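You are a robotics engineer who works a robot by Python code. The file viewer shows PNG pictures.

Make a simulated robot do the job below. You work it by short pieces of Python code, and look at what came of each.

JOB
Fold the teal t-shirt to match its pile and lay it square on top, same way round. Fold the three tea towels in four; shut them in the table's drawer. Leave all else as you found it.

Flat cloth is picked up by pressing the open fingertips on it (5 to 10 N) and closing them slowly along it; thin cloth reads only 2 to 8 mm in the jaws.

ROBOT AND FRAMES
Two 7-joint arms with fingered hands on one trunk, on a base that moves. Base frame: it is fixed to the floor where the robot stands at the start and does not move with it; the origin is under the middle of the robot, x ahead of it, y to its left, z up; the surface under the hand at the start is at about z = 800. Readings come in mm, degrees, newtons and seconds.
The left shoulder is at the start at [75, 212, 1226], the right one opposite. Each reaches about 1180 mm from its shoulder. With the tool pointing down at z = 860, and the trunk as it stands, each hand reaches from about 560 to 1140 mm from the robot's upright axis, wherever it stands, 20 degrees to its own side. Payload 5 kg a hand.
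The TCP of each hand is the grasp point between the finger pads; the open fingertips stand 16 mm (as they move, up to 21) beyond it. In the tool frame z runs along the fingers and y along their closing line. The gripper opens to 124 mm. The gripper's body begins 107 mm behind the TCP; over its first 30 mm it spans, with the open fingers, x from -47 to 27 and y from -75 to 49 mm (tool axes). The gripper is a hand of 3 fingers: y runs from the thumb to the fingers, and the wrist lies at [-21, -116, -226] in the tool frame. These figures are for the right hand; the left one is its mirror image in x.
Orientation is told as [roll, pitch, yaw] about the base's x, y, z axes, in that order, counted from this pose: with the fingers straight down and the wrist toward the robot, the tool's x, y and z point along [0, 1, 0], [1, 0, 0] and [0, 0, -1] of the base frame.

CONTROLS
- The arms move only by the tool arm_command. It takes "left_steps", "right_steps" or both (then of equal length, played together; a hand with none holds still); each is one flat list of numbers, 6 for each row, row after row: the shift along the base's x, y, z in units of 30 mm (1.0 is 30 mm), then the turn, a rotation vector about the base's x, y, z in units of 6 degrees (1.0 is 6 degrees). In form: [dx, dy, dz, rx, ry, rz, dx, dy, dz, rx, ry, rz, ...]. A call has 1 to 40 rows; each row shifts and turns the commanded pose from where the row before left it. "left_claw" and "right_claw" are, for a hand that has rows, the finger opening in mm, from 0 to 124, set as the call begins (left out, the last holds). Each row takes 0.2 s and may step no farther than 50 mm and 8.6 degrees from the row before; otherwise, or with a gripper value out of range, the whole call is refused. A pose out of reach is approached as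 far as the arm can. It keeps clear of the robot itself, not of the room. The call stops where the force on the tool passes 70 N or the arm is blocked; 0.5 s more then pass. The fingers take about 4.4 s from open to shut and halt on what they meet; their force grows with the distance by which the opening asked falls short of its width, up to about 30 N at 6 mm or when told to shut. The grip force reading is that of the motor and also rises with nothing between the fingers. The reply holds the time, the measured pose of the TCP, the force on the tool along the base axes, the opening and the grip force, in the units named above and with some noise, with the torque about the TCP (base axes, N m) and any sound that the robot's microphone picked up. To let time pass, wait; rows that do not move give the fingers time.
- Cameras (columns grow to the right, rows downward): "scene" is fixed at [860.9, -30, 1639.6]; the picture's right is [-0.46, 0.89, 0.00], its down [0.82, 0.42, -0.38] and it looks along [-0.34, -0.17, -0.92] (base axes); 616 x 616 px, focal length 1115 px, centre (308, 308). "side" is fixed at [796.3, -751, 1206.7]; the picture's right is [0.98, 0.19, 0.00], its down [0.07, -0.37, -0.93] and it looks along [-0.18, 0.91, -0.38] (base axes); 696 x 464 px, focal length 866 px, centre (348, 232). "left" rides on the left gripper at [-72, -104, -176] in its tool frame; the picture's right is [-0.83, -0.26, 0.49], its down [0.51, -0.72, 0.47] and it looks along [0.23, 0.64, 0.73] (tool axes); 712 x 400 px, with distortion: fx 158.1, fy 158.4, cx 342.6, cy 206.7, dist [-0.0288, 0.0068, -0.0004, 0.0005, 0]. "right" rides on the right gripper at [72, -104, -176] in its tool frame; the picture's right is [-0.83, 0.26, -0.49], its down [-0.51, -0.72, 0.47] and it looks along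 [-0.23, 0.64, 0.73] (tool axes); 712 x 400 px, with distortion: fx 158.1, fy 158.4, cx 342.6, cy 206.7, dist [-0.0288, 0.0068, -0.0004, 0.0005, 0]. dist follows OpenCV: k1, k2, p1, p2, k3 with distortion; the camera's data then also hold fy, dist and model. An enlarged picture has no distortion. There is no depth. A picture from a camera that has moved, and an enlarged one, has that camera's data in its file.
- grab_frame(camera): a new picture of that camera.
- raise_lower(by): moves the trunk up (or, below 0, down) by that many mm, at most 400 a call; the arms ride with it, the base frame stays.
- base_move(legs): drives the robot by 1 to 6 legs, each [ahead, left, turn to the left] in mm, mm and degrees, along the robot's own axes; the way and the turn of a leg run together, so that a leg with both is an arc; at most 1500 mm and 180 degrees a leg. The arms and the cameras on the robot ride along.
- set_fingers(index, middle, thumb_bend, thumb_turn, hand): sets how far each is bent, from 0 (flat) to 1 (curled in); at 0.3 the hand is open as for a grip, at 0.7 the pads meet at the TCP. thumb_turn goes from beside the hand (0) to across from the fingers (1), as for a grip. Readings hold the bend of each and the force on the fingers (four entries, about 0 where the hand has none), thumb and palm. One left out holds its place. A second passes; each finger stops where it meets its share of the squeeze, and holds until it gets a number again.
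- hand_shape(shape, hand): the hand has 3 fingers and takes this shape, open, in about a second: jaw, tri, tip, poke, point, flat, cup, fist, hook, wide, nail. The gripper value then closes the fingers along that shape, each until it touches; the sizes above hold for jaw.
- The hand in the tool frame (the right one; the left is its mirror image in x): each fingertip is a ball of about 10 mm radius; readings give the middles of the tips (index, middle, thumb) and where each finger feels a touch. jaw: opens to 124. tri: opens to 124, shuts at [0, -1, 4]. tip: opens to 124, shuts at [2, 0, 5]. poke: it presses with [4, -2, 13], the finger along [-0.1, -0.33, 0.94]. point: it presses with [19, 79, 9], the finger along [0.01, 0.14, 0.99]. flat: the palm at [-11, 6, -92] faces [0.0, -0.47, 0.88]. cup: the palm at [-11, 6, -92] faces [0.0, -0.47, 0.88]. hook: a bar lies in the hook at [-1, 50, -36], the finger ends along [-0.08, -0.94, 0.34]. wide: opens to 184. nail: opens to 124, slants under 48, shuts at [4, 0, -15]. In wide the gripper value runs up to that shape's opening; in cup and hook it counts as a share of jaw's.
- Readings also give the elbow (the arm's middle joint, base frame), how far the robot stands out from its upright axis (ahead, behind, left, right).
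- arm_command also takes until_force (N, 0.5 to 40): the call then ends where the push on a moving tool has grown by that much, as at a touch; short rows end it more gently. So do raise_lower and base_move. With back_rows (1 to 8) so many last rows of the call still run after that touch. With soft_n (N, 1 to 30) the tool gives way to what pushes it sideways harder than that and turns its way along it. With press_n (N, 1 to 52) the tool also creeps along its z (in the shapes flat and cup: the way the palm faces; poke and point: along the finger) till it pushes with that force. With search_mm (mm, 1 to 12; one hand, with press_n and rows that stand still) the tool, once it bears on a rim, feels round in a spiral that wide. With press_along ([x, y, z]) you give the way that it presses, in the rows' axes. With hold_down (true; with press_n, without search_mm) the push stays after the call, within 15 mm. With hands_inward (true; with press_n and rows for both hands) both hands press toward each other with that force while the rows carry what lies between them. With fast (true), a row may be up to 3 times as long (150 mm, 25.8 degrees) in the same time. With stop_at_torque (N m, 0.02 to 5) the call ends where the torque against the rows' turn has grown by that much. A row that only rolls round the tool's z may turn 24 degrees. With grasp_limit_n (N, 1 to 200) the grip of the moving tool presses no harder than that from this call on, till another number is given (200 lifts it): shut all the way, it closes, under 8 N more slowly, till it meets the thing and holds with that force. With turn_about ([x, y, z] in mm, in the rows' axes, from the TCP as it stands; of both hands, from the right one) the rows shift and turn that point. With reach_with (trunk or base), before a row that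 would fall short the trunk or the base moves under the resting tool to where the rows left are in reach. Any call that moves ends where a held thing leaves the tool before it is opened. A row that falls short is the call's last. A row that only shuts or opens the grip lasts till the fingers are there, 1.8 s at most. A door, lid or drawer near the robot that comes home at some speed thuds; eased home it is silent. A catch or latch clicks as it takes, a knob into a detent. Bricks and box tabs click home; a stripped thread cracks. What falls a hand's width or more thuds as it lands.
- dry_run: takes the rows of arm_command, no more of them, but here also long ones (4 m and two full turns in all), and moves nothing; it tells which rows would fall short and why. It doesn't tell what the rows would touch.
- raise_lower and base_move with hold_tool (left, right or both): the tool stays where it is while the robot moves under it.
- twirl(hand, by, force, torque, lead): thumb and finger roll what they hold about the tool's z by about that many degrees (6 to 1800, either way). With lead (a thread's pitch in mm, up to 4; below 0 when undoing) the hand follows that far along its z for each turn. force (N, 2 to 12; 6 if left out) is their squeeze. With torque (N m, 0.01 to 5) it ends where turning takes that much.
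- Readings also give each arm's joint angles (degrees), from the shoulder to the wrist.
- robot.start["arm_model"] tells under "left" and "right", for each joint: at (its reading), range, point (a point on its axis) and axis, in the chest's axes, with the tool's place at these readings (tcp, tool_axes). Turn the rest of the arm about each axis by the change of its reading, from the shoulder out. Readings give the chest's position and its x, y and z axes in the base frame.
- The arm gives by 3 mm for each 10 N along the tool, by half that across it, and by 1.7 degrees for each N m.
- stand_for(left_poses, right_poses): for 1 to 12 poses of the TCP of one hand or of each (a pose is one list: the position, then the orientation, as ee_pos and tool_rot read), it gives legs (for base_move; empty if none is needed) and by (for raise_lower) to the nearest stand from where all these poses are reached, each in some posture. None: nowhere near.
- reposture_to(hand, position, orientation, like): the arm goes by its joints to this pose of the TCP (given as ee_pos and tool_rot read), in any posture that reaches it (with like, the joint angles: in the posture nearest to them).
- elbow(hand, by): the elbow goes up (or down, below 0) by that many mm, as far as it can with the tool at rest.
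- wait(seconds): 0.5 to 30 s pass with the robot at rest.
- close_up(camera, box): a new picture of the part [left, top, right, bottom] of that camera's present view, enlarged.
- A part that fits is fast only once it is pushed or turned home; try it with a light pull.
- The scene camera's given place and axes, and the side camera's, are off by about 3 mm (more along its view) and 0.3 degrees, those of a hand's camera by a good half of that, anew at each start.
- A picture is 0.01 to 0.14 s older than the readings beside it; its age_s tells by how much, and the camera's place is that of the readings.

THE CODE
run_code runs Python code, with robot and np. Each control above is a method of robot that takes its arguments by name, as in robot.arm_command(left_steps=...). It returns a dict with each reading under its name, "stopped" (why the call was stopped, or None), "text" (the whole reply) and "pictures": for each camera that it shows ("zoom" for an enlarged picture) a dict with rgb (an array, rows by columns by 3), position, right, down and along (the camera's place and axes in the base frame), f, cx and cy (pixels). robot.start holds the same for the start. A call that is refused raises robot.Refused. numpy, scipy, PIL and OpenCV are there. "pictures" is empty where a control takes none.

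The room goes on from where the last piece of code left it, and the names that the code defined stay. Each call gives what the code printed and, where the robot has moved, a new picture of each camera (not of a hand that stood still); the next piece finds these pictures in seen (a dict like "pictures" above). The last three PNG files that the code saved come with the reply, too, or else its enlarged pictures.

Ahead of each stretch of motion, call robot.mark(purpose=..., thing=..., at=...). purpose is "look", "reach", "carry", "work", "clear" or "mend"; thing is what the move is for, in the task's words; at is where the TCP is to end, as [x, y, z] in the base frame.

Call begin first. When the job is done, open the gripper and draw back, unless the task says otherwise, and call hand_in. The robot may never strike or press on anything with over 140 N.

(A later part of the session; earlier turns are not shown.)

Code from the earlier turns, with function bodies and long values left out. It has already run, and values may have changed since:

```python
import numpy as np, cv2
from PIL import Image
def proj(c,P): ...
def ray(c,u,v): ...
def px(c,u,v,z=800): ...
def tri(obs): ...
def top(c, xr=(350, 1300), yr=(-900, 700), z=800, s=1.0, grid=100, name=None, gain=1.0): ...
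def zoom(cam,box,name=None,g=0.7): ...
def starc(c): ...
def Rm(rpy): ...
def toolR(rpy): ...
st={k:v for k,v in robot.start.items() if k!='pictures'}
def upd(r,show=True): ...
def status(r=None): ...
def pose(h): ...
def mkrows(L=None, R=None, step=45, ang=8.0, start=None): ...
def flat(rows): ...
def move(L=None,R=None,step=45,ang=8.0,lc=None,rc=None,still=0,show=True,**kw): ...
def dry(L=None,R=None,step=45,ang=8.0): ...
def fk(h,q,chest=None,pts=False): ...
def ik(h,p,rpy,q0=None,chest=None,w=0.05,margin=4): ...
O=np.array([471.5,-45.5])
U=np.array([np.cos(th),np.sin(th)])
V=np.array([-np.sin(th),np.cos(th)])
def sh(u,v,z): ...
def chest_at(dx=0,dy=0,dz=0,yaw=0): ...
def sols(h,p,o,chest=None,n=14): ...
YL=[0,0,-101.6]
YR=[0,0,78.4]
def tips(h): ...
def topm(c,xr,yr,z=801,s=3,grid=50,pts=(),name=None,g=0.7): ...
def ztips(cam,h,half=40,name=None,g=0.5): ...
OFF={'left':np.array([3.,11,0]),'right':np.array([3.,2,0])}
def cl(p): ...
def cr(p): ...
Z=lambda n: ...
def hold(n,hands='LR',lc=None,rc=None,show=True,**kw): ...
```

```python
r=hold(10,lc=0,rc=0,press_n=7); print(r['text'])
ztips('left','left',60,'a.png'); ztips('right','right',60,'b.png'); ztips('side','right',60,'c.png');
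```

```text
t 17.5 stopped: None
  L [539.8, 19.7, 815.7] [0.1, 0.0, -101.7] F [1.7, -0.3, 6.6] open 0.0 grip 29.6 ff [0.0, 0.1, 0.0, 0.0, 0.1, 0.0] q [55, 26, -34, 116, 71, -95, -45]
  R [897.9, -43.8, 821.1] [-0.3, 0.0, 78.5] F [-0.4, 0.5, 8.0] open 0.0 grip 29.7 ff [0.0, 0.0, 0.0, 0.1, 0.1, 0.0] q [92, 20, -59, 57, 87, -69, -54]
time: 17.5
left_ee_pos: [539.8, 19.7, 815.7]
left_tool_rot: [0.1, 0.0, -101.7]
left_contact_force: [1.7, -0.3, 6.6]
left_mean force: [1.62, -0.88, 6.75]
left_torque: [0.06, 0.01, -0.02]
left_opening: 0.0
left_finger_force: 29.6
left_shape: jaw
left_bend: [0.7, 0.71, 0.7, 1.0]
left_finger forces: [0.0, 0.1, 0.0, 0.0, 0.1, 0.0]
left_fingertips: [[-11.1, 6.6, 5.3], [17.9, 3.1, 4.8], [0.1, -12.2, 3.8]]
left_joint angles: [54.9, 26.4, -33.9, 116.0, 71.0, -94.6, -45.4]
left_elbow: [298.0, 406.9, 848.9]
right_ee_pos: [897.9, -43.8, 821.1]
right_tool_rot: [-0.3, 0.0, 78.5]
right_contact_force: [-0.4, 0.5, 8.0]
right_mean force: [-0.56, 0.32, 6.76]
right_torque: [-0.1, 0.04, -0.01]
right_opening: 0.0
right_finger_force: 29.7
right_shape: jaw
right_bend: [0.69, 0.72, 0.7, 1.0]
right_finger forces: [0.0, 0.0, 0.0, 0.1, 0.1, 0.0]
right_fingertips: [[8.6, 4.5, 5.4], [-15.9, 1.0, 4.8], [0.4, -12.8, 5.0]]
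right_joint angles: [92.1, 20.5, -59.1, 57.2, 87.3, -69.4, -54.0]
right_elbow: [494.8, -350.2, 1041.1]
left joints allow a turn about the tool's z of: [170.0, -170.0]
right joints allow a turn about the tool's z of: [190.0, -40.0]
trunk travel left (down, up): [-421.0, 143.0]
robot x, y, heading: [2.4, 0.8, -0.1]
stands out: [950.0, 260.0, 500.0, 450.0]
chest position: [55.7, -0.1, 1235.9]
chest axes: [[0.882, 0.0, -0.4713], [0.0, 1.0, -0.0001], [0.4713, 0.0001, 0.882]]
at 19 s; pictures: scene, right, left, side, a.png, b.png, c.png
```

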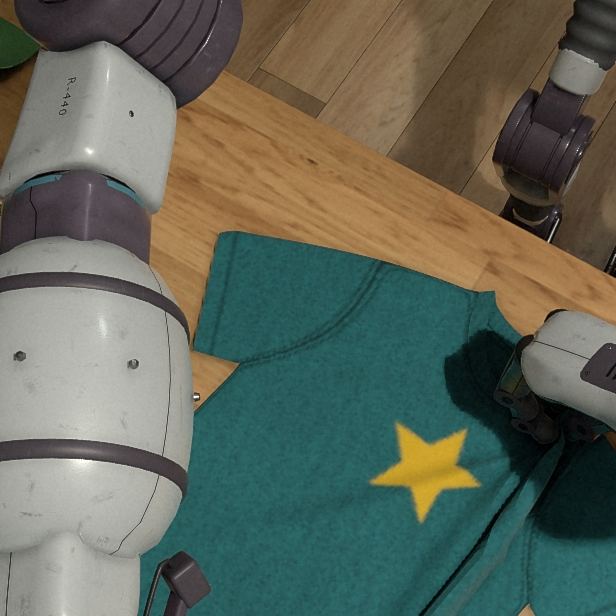

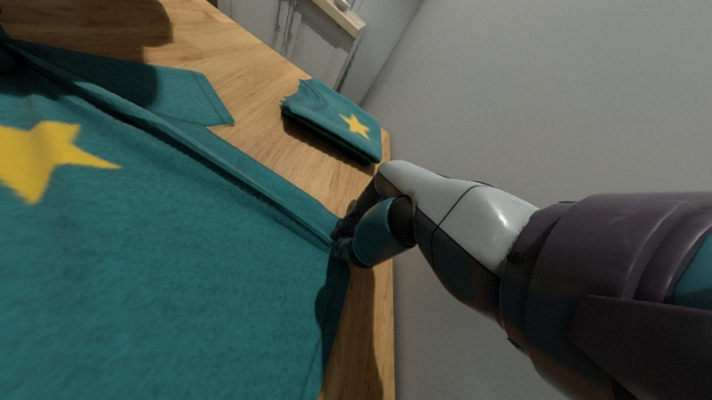

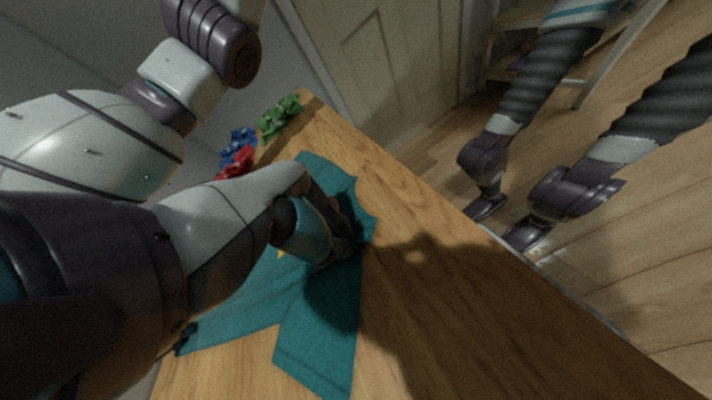

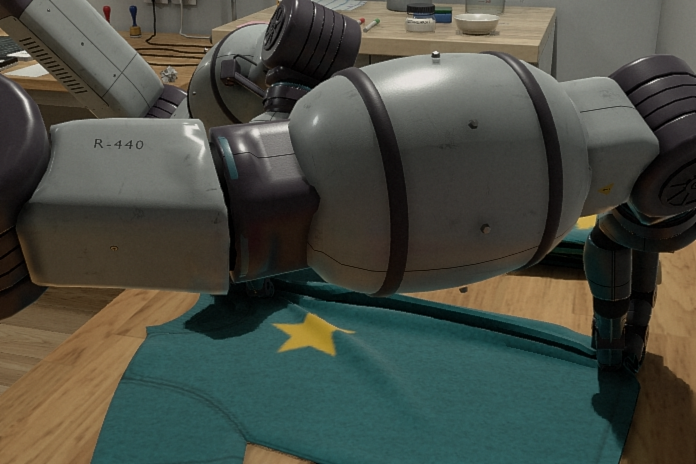

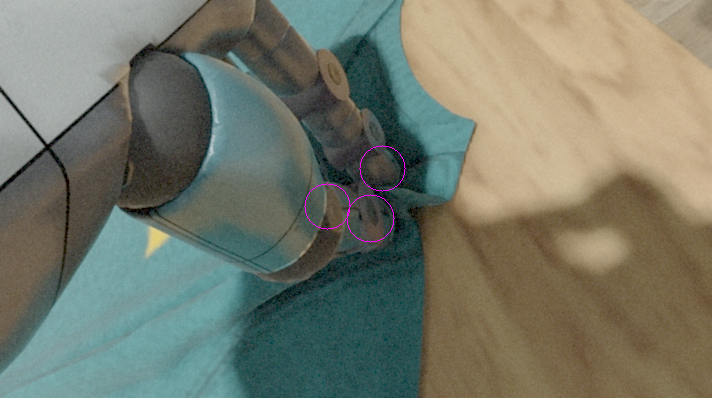

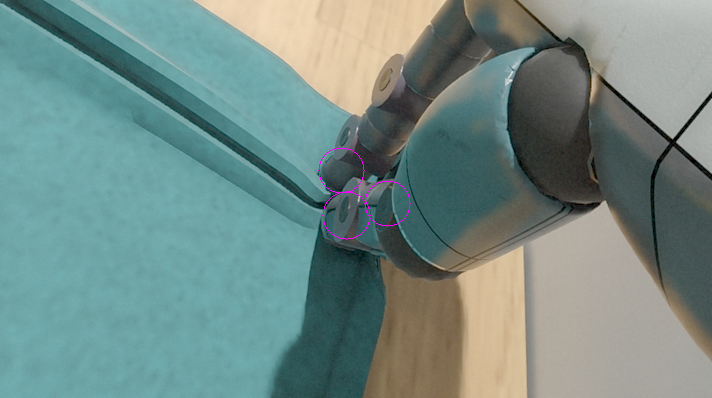

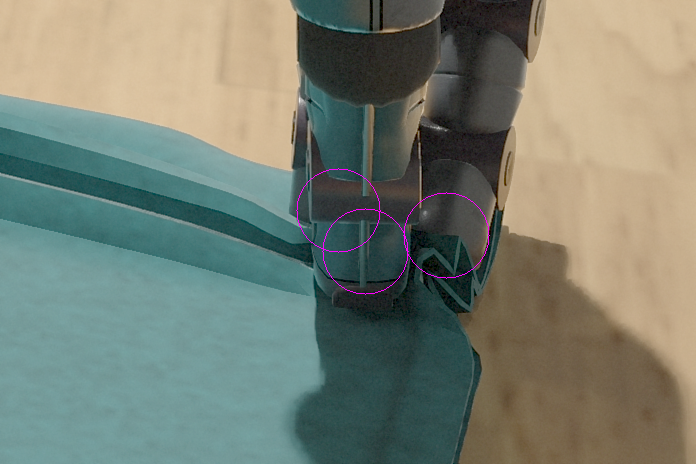

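```python
V3=np.r_[V,0]; U3=np.r_[U,0]; Z3=np.array([0,0,1.])
pL0,pR0=pose('left')[0],pose('right')[0]
robot.mark(purpose='work',thing='teal t-shirt',at=(pL0-130*V3+175*Z3).tolist())
def both(offs,dl=0):
    return dict(L=[(pL0+o,YL) for o in offs],R=[(pR0+o,YR) for o in offs])
move(**both([-5*V3+25*Z3,-130*V3+175*Z3]),step=[12,22])
```

```text
t 22.1 stopped: None
  L [512.5, -109.1, 987.1] [0.0, 0.1, -101.3] F [0.9, -0.4, -0.3] open 0.0 grip 30.4 ff [0.0, 0.0, 0.0, 0.0, 0.0, 0.0] q [75, 16, -44, 120, 76, -98, -20]
  R [871.5, -172.5, 991.9] [0.4, 0.0, 78.0] F [-0.7, 0.1, -0.1] open 0.0 grip 30.2 ff [0.1, 0.1, 0.1, 0.0, 0.0, 0.0] q [99, 34, -53, 69, 93, -83, -49]
  >> ["left joints allow a turn about the tool's z of: [170.0, -160.0]", "right joints allow a turn about the tool's z of: [230.0, -70.0]"]
at 22 s; pictures: scene, right, left, side
```

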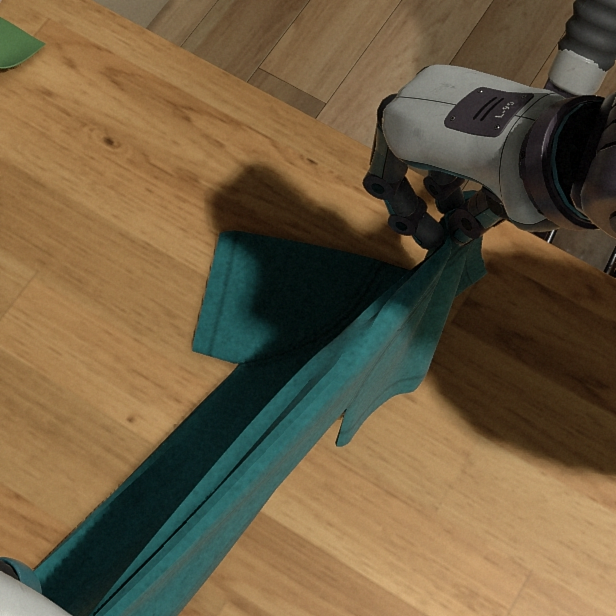

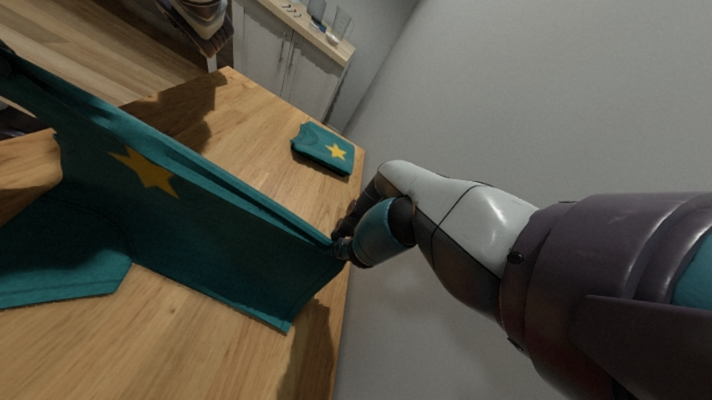

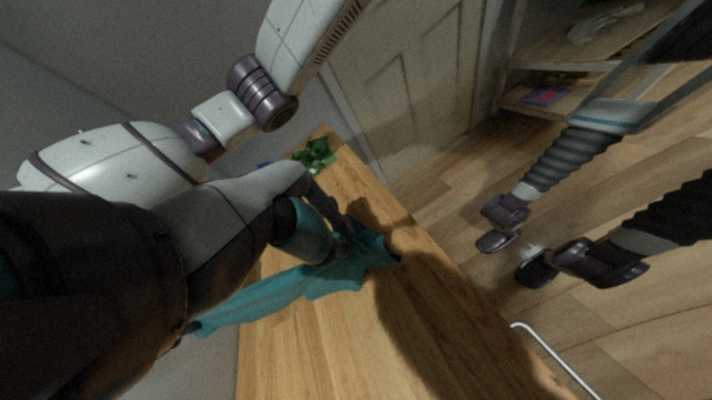

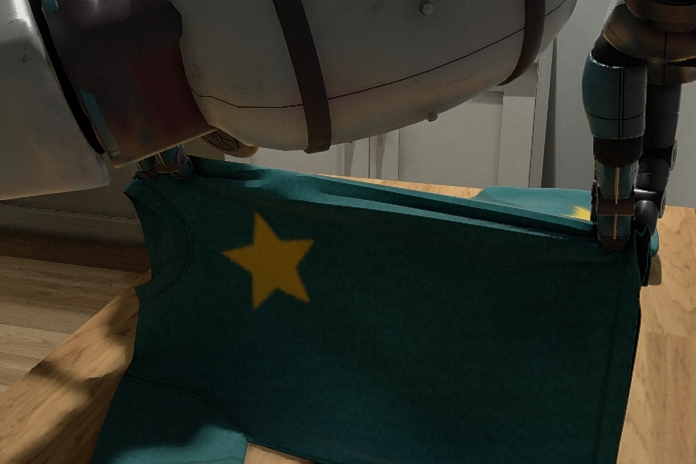

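```python
H1=dict(seen)
zoom('left',[170,200,430,360],'a.png',0.6); zoom('scene',[280,180,560,460],'b.png',0.6); zoom('side',[540,170,696,330],'c.png',0.5)
print(tri([(seen['scene'],340,446),(seen['left'],308,300)]))
```

```text
(array([ 664.7, -110.1,  884.7]), [6.0, 6.0])
at 23 s; pictures: a.png, b.png, c.png
```

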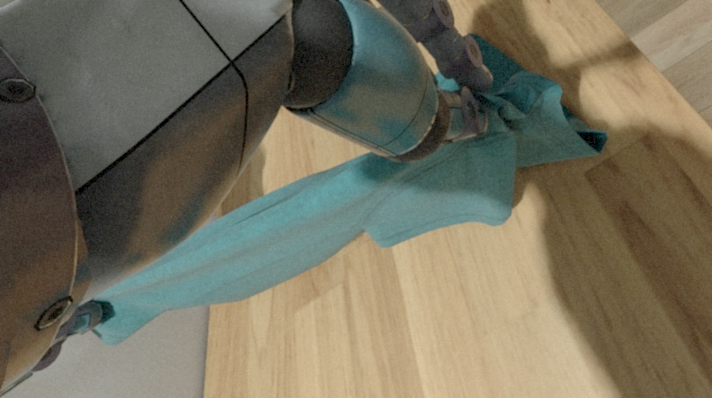

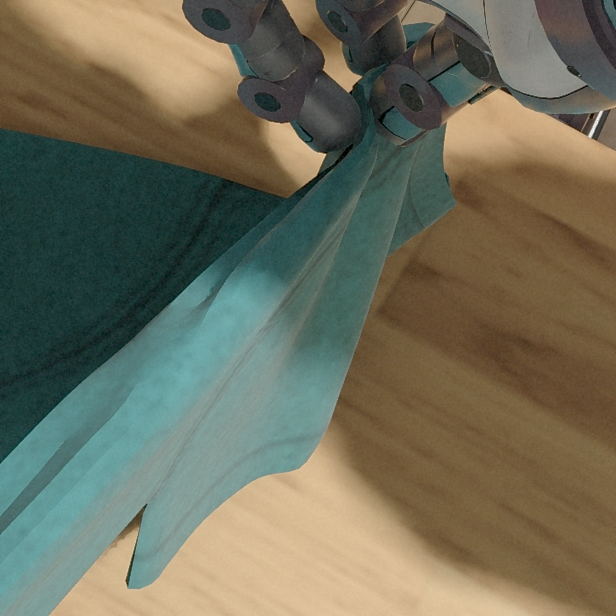

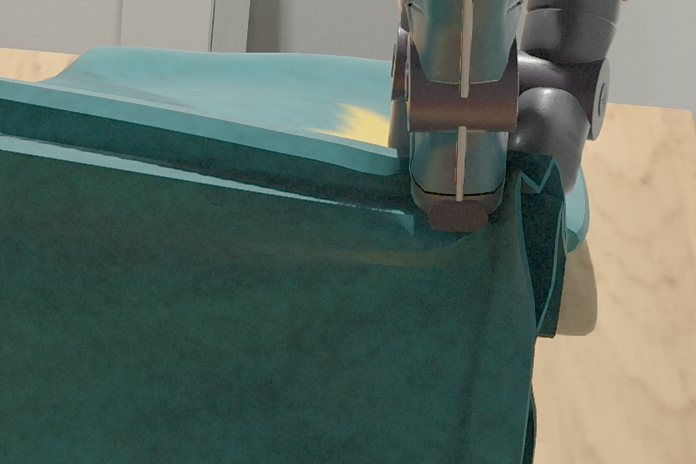

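```python
robot.mark(purpose='work',thing='teal t-shirt',at=(pL0+50*V3+7*Z3).tolist())
move(**both([-125*V3+150*Z3,15*V3+22*Z3,55*V3+7*Z3]),step=[16,16,12])
```

```text
t 27.7 stopped: None
  L [549.9, 74.9, 823.1] [0.0, 0.0, -101.8] F [1.0, -0.8, 0.7] open 0.0 grip 30.1 ff [0.0, 0.0, 0.1, 0.0, 0.1, 0.2] q [59, 36, -37, 116, 79, -89, -47]
  R [909.5, 10.3, 827.2] [-0.1, 0.1, 78.4] F [-0.9, -0.1, 0.9] open 0.0 grip 29.8 ff [0.1, 0.0, 0.0, 0.0, 0.0, 0.1] q [94, 15, -59, 53, 86, -69, -53]
  >> ["left joints allow a turn about the tool's z of: [160.0, -170.0]", "right joints allow a turn about the tool's z of: [180.0, -30.0]"]
at 28 s; pictures: scene, right, left, side
```

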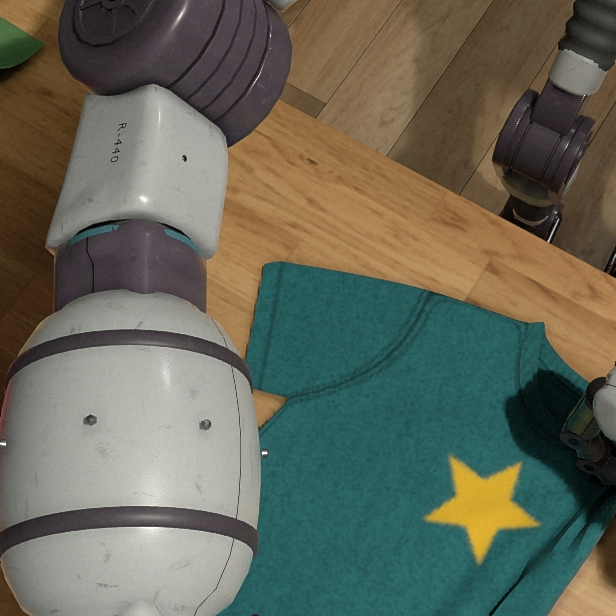

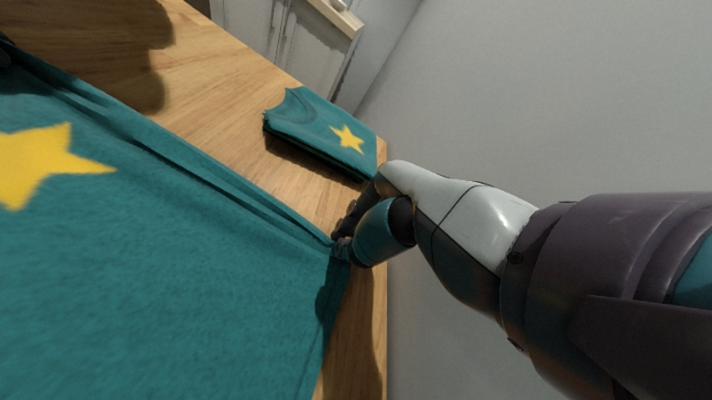

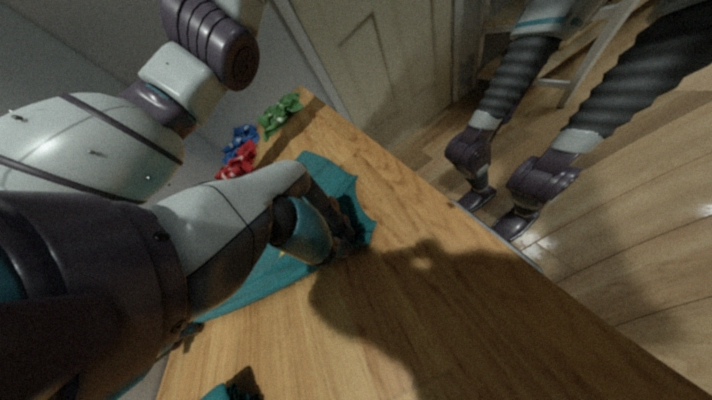

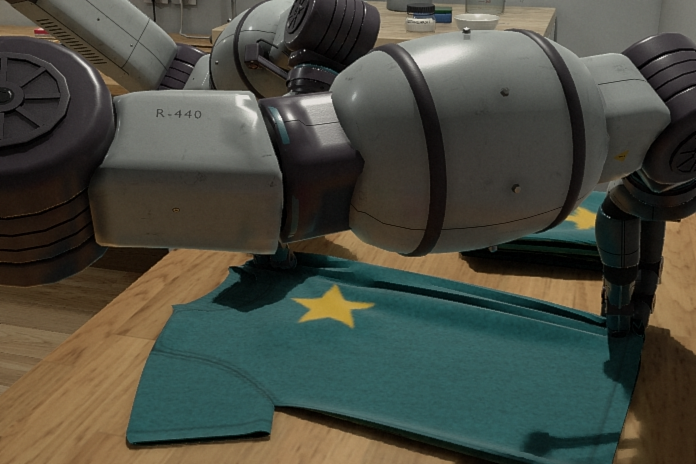

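```python
robot.mark(purpose='clear',thing='teal t-shirt',at=(pL0+72*V3+8*Z3).tolist())
move(**both([72*V3+8*Z3]),step=3,lc=36,rc=36,still=1)
zoom('left',[240,150,420,300],'a.png',0.55); zoom('right',[150,100,400,300],'b.png',0.6); zoom('side',[520,260,696,380],'c.png',0.5)
```

```text
t 29.4 stopped: None
  L [554.9, 91.2, 822.8] [0.0, 0.1, -101.8] F [0.1, -0.1, 0.0] open 37.5 grip 0.0 ff [0.0, 0.0, 0.0, 0.1, 0.0, 0.1] q [58, 38, -36, 115, 81, -89, -49]
  R [912.3, 27.2, 828.8] [-0.1, 0.1, 78.5] F [0.3, -0.2, 0.0] open 35.1 grip 0.2 ff [0.0, 0.1, 0.0, 0.1, 0.0, 0.1] q [94, 13, -59, 51, 85, -69, -52]
  >> ["left joints allow a turn about the tool's z of: [160.0, -180.0]", "right joints allow a turn about the tool's z of: [170.0, -30.0]"]
at 29 s; pictures: scene, right, left, side, a.png, b.png, c.png
```

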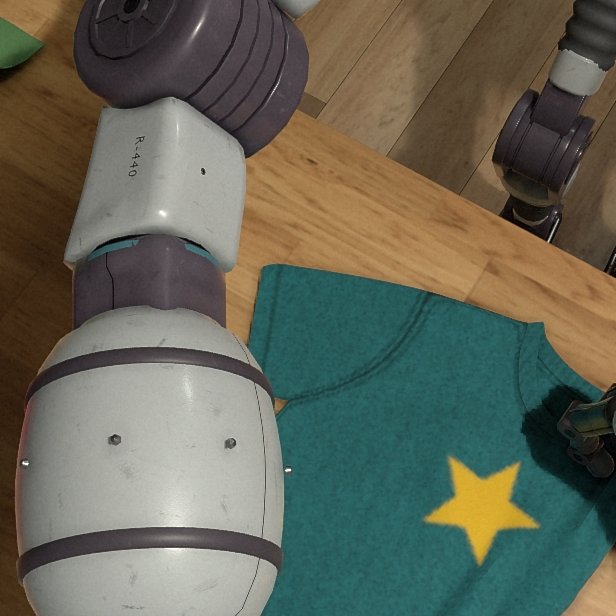

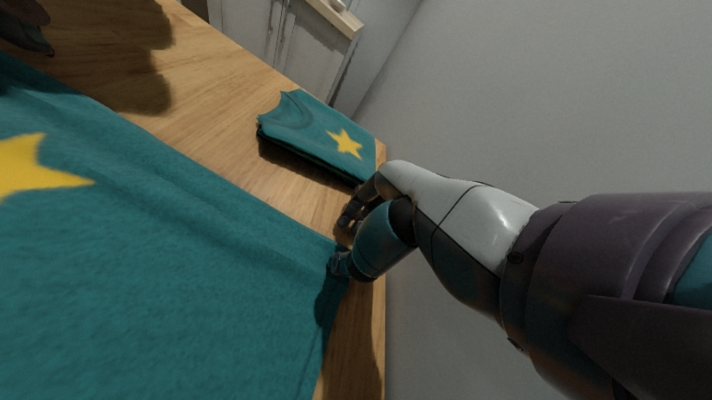

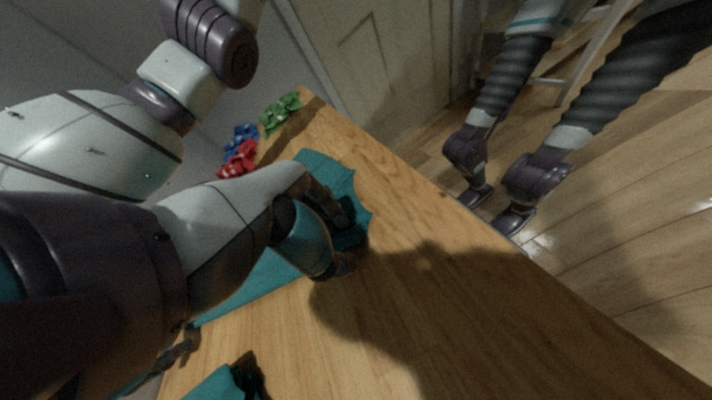

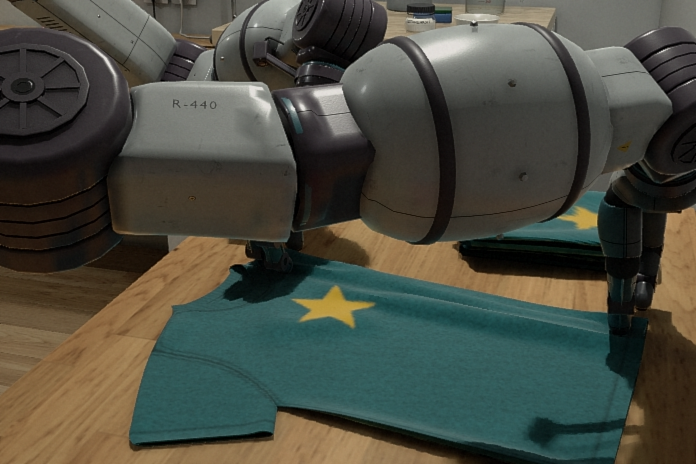

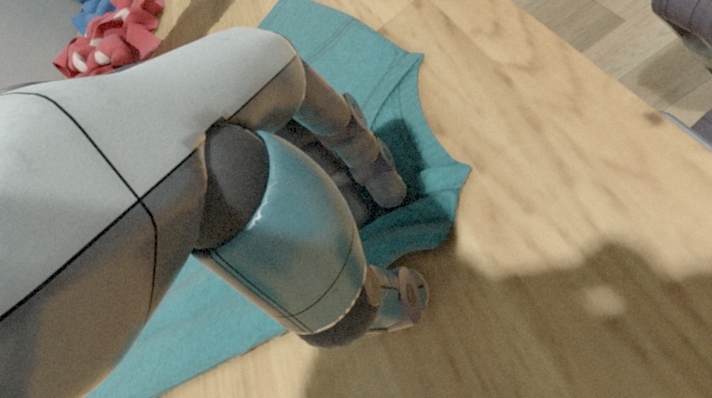

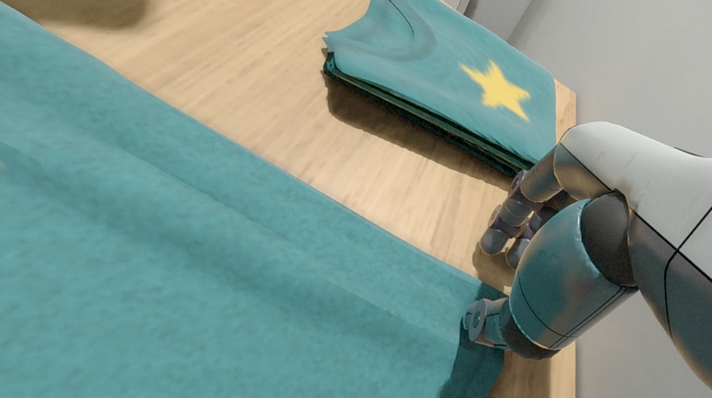

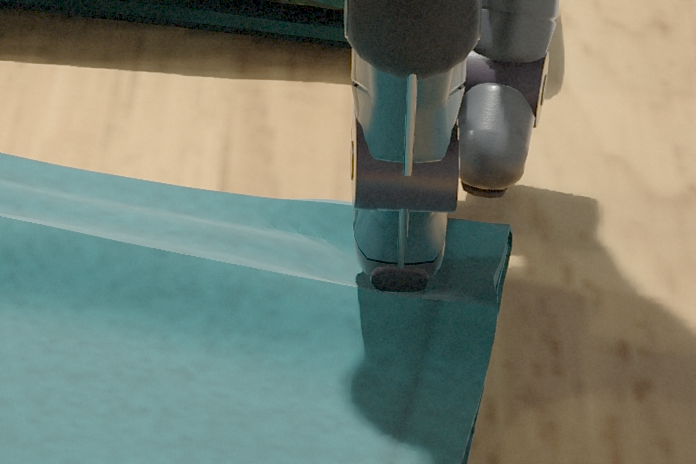

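```python
def uv(p): p=np.array(p)[:2]; return np.round([(p-O)@U,(p-O)@V],1)
c=seen['scene']; print('collR',uv(px(c,543,322,802)),'slv',uv(px(c,264,266,802)),'pit',uv(px(c,287,400,802)),'star',uv(px(c,481,507,804)))
robot.mark(purpose='reach',thing='teal t-shirt',at=sh(54,-15,820).tolist())
move(L=[(pL0+76*V3+45*Z3,YL),(cl(sh(54,-15,860)),YL)],R=[(pR0+76*V3+45*Z3,YR),(cr(sh(420,-15,860)),YR)],lc=44,rc=44,step=[18,30])
def topuv(c,ur=(-40,500),vr=(-230,230),z=803,s=2,grid=50,pts=(),name=None,g=0.7):
    us=np.arange(ur[1],ur[0],-1/s); vs=np.arange(vr[1],vr[0],-1/s); A,B=np.meshgrid(us,vs,indexing='ij')
    P=np.concatenate([O+A[...,None]*U+B[...,None]*V,np.full(A.shape+(1,),z)],-1); q=np.nan_to_num(proj(c,P),nan=-1e3).astype(np.float32)
    im=cv2.remap(np.ascontiguousarray(c['rgb']),q[...,0],q[...,1],cv2.INTER_CUBIC); im=np.clip(255*(im/255.)**g,0,255).astype(np.uint8); ov=im.copy()
    for x in range(int(np.ceil(ur[0]/grid)*grid),ur[1]+1,grid): cv2.line(ov,(0,int((ur[1]-x)*s)),(im.shape[1],int((ur[1]-x)*s)),(255,255,255),1)
    for y in range(int(np.ceil(vr[0]/grid)*grid),vr[1]+1,grid): cv2.line(ov,(int((vr[1]-y)*s),0),(int((vr[1]-y)*s),im.shape[0]),(255,255,255),1)
    im=cv2.addWeighted(im,.7,ov,.3,0)
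    for x in range(int(np.ceil(ur[0]/grid)*grid),ur[1]+1,grid): cv2.putText(im,str(x),(2,int((ur[1]-x)*s)-2),0,.4,(255,255,0),1)
    for y in range(int(np.ceil(vr[0]/grid)*grid),vr[1]+1,grid): cv2.putText(im,str(y),(int((vr[1]-y)*s)+2,12),0,.4,(255,255,0),1)
    for p in pts: a=uv(p); cv2.circle(im,(int((vr[1]-a[1])*s),int((ur[1]-a[0])*s)),4,(255,0,255),-1)
    if name: Image.fromarray(im).save(name)
    return im
topuv(seen['side'],name='a.png',z=805); topuv(seen['right'],name='b.png',pts=tips('right'),z=805); topuv(seen['left'],name='c.png',pts=tips('left'),z=805);
```

```text
collR [ 0.4 33.6] slv [ 103.2 -173.9] pit [180.9 -86.1] star [155.2  81.8]
t 32.6 stopped: None
  L [518.4, -82.9, 860.1] [0.0, 0.1, -101.3] F [0.0, 0.2, 0.2] open 43.7 grip 0.0 ff [0.1, 0.0, 0.1, 0.0, 0.0, 0.0] q [65, 22, -46, 117, 70, -90, -31]
  R [875.8, -148.0, 860.1] [0.1, -0.4, 78.4] F [0.2, -0.2, -0.1] open 43.2 grip 0.1 ff [0.0, 0.1, 0.1, 0.0, 0.0, 0.1] q [91, 30, -55, 65, 90, -75, -55]
  >> ["left joints allow a turn about the tool's z of: [170.0, -100.0]", "right joints allow a turn about the tool's z of: [230.0, -70.0]"]
at 33 s; pictures: scene, right, left, side, a.png, b.png, c.png
```

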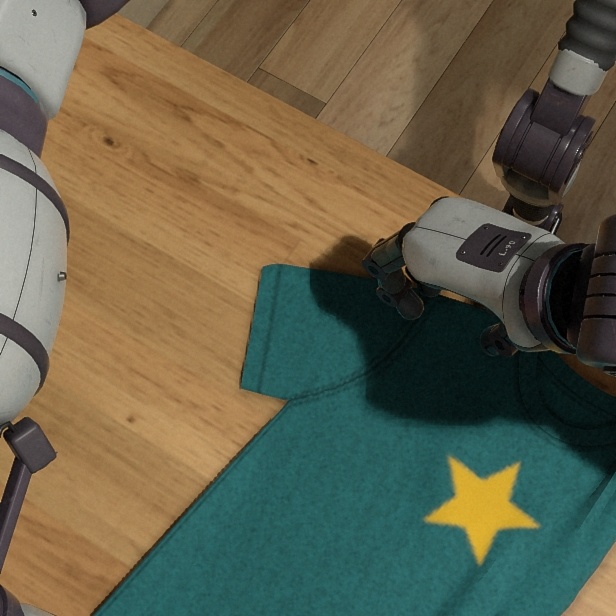

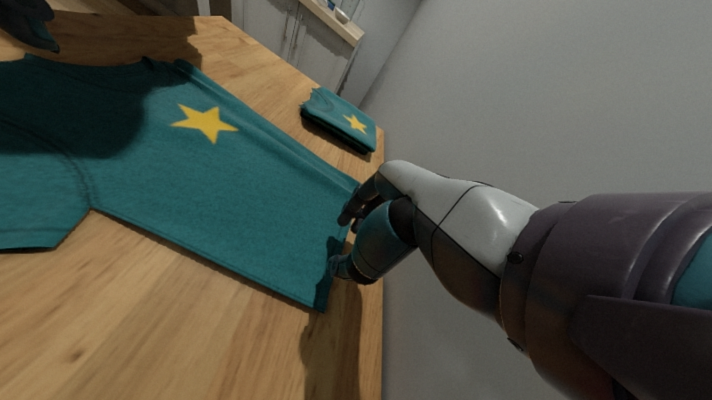

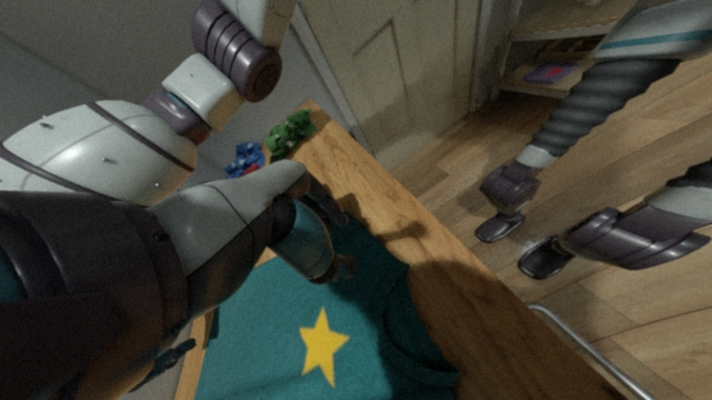

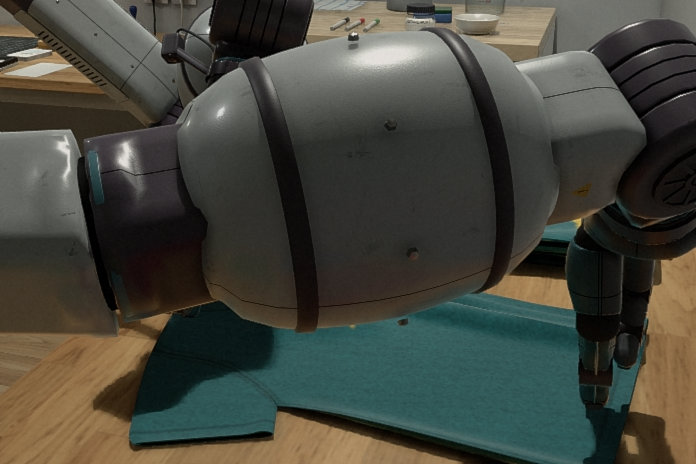

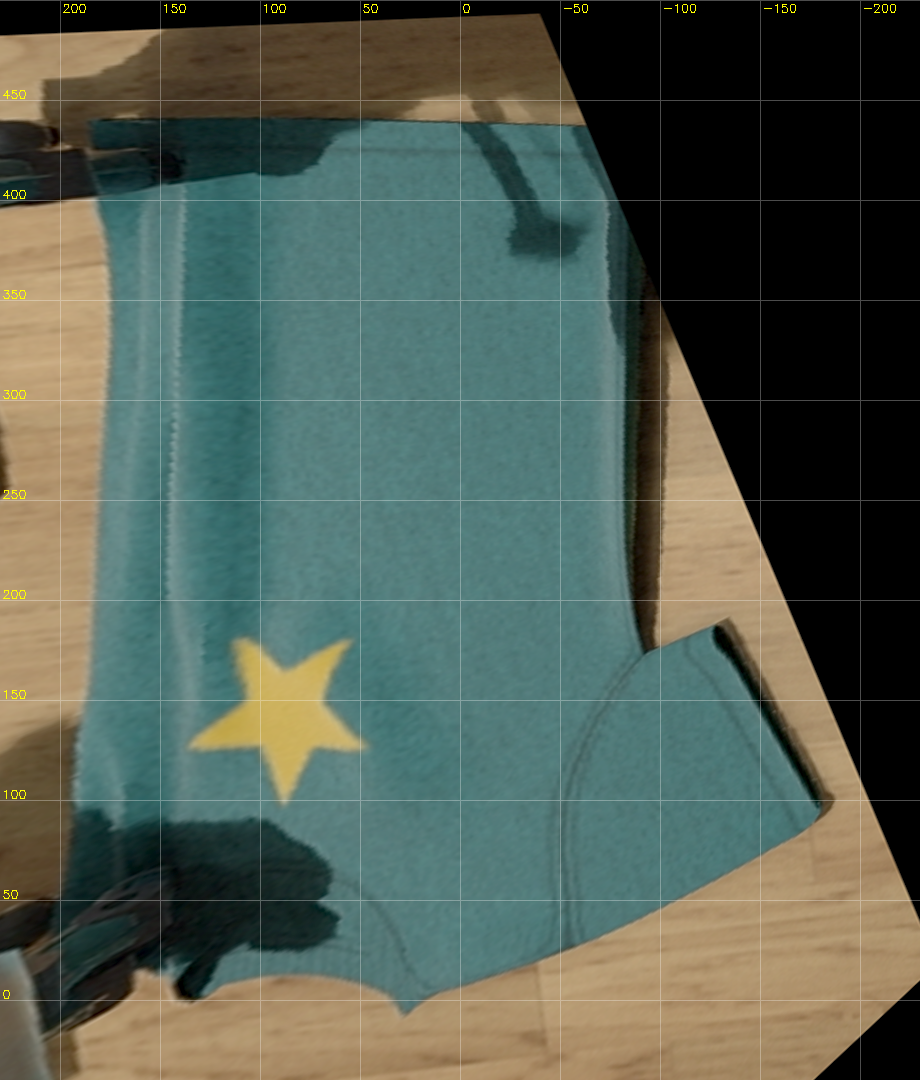

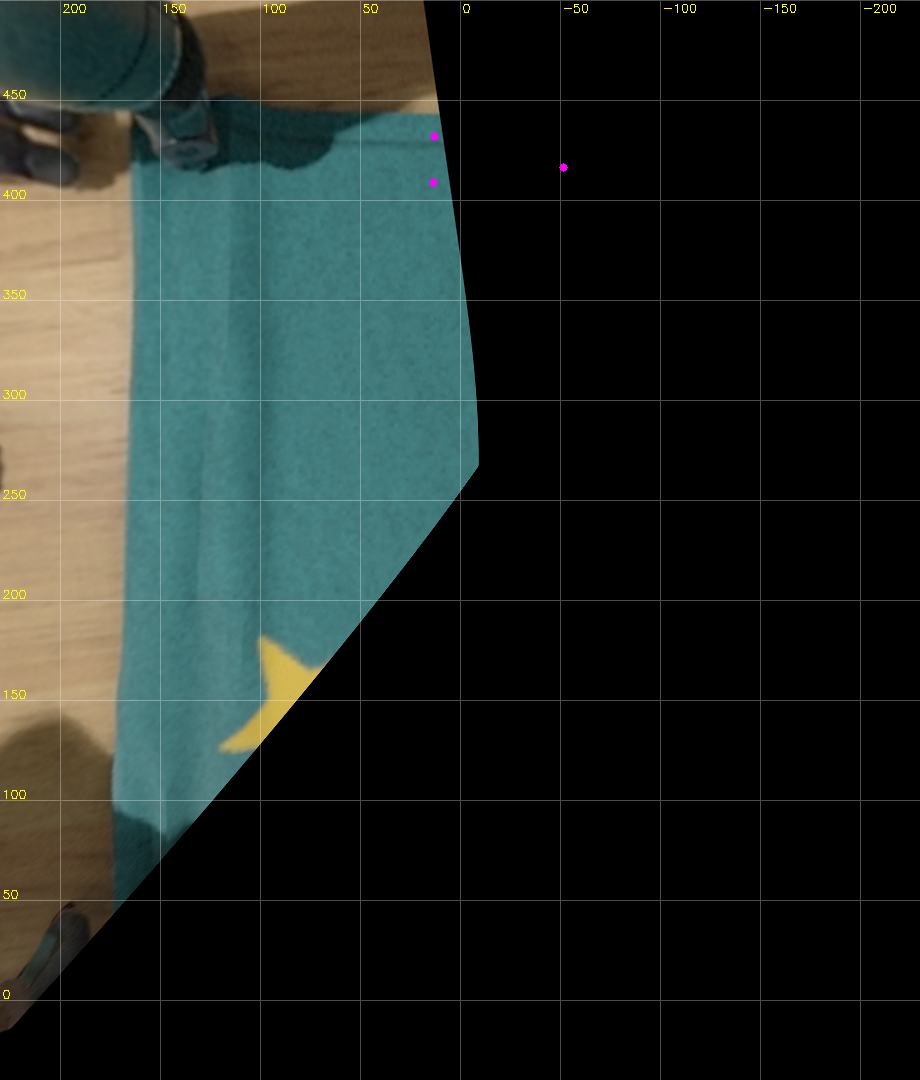

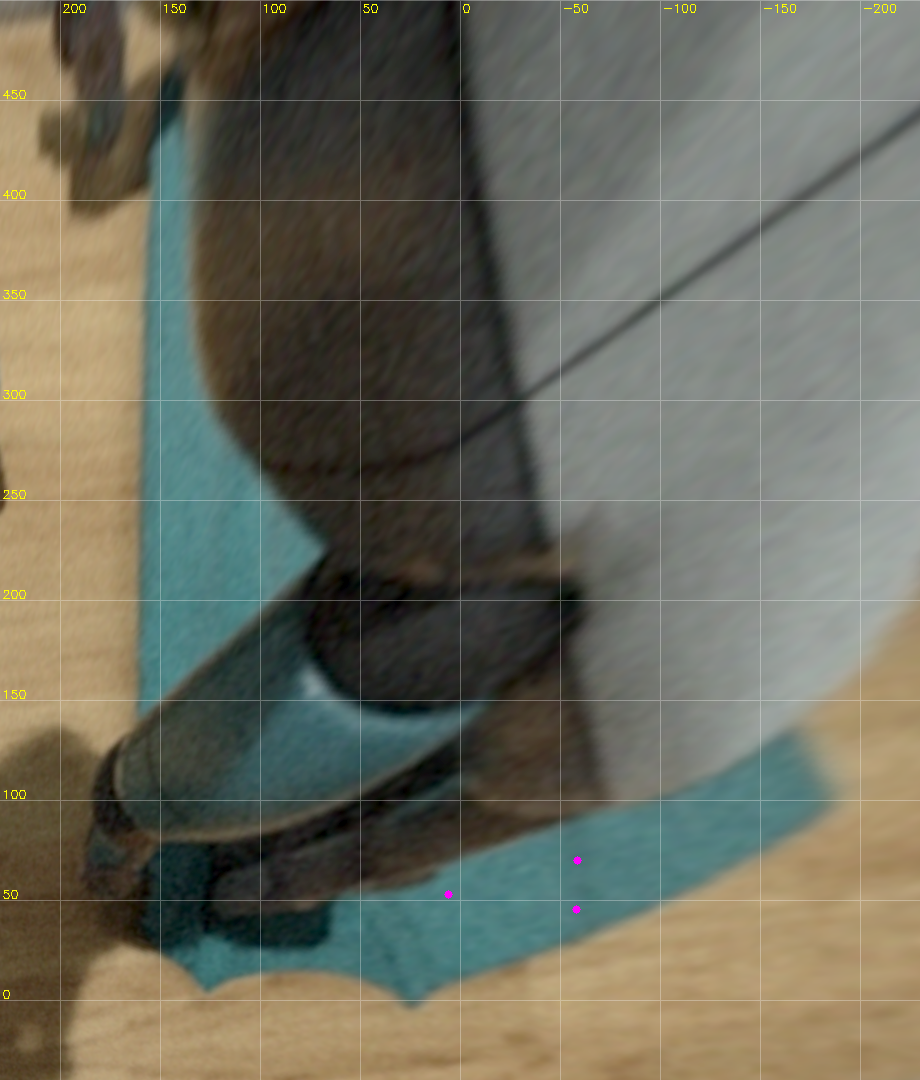

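```python
topuv(seen['right'],name='a.png',pts=tips('right'),z=803); topuv(seen['scene'],name='b.png',pts=tips('left'),z=803)
zoom('right',[200,210,380,330],'c.png',0.55);
```

```text
at 33 s; pictures: a.png, b.png, c.png
```

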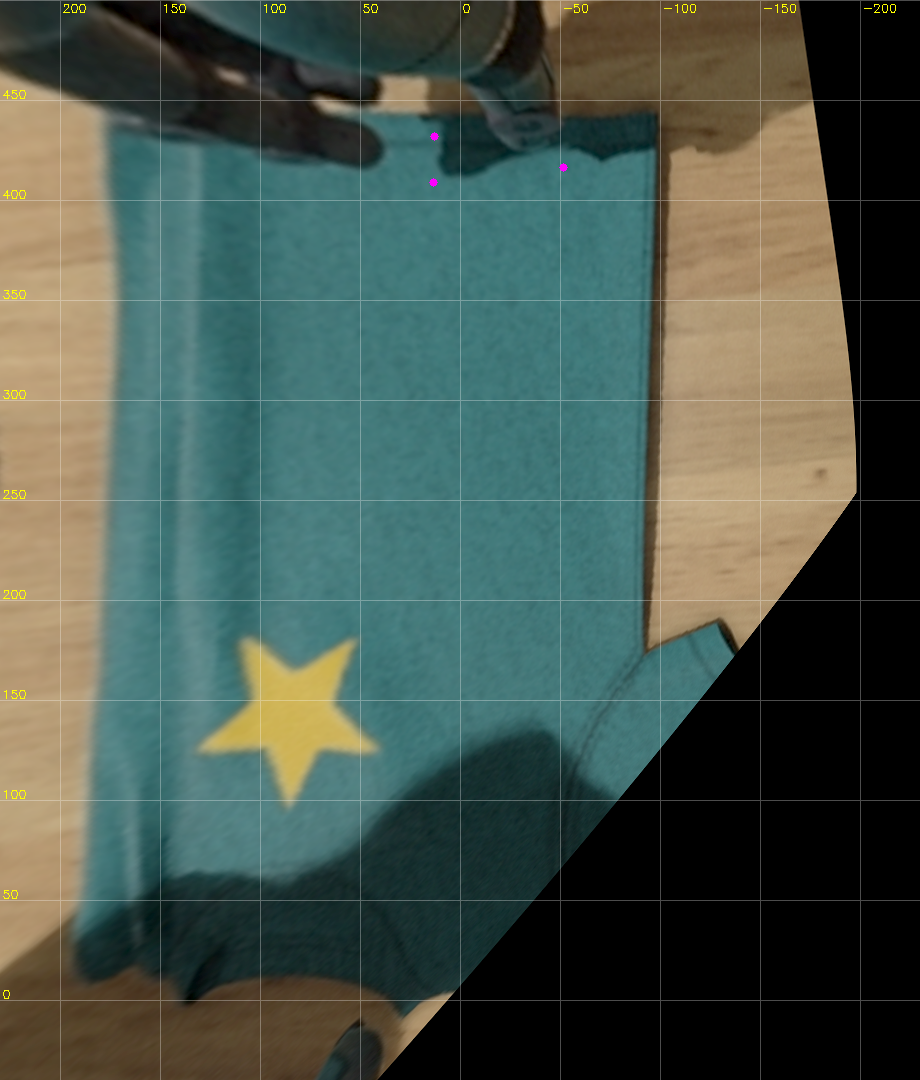

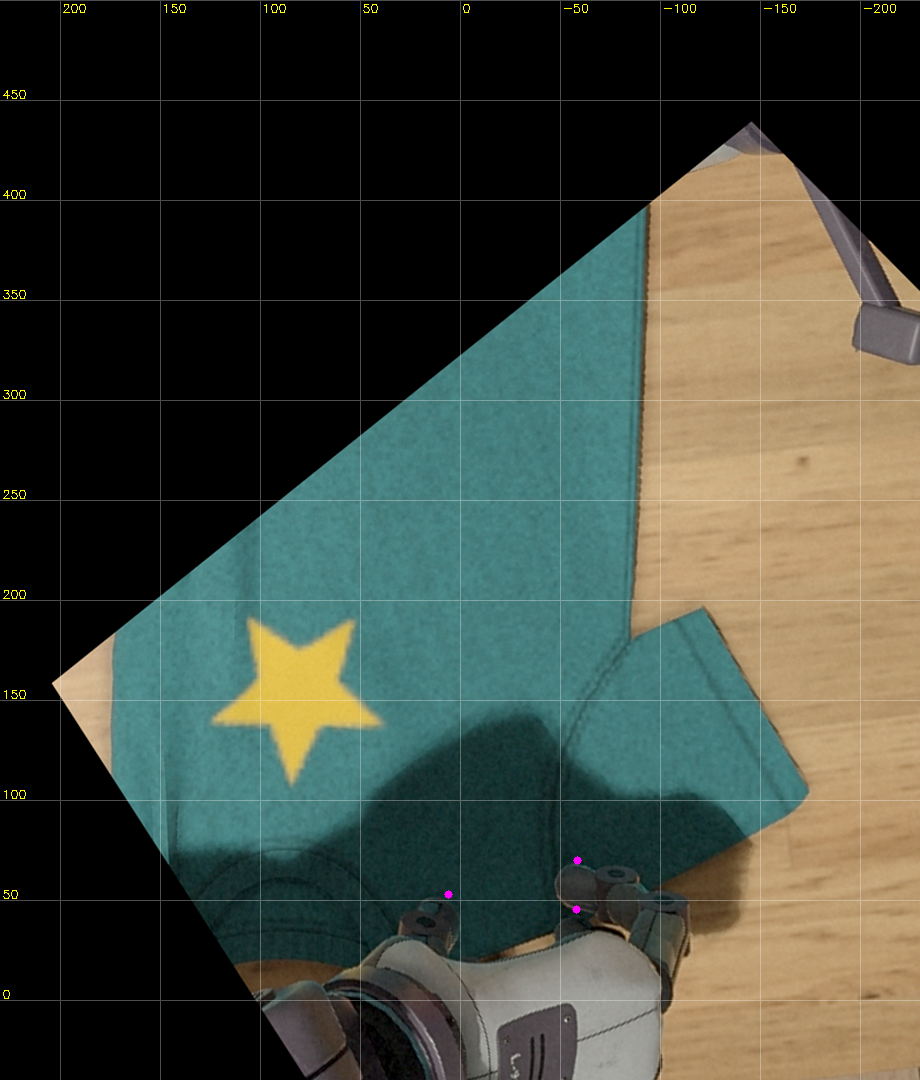

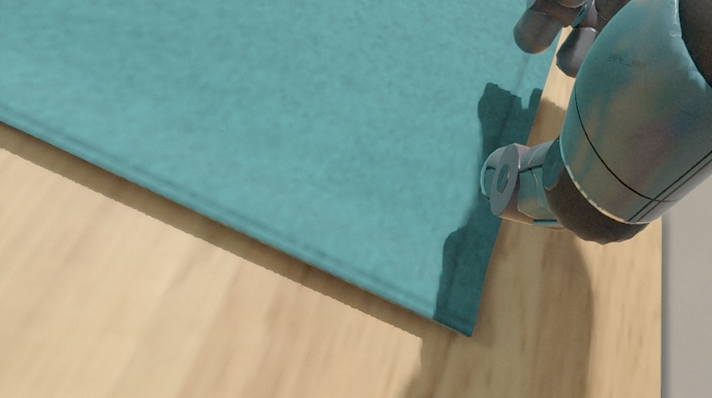

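```python
move(L=[(cl(sh(51,1,820)),YL)],R=[(cr(sh(416,-11,825)),YR)],step=16,show=False)
hold(4,press_n=7)
robot.mark(purpose='work',thing='teal t-shirt',at=sh(51,21,816).tolist())
n=9
r=upd(robot.arm_command(left_steps=flat([np.r_[V3*20/n/30,0,0,0]]*n+[np.zeros(6)]*2),right_steps=flat([np.r_[V3*28/n/30,0,0,0]]*n+[np.zeros(6)]*2),left_claw=0,right_claw=0,press_n=7))
```

```text
>> ["left joints allow a turn about the tool's z of: [170.0, -160.0]", "right joints allow a turn about the tool's z of: [230.0, -60.0]"]
t 35.6 stopped: None
  L [518.5, -66.8, 815.5] [0.1, 0.1, -101.7] F [0.5, 0.4, 8.4] open 44.8 grip 0.1 ff [0.0, 0.0, 0.0, 0.1, 0.0, 0.1] q [61, 24, -47, 116, 68, -88, -36]
  R [874.7, -140.4, 821.1] [-0.3, -0.1, 78.4] F [0.2, -0.6, 6.4] open 44.0 grip 0.1 ff [0.0, 0.0, 0.0, 0.0, 0.0, 0.0] q [89, 30, -56, 64, 90, -72, -57]
t 38.3 stopped: None
  L [521.3, -47.1, 815.8] [0.1, 0.0, -101.7] F [-1.2, -0.5, 8.0] open 0.0 grip 30.0 ff [0.0, 0.1, 0.1, 0.1, 0.1, 0.0] q [61, 26, -45, 116, 70, -88, -38]
  R [879.1, -114.3, 821.4] [-0.2, 0.1, 78.3] F [-1.0, -1.4, 6.0] open 0.0 grip 29.8 ff [0.0, 0.0, 0.0, 0.1, 0.0, 0.0] q [90, 27, -57, 63, 88, -71, -55]
at 38 s; pictures: scene, right, left, side
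```

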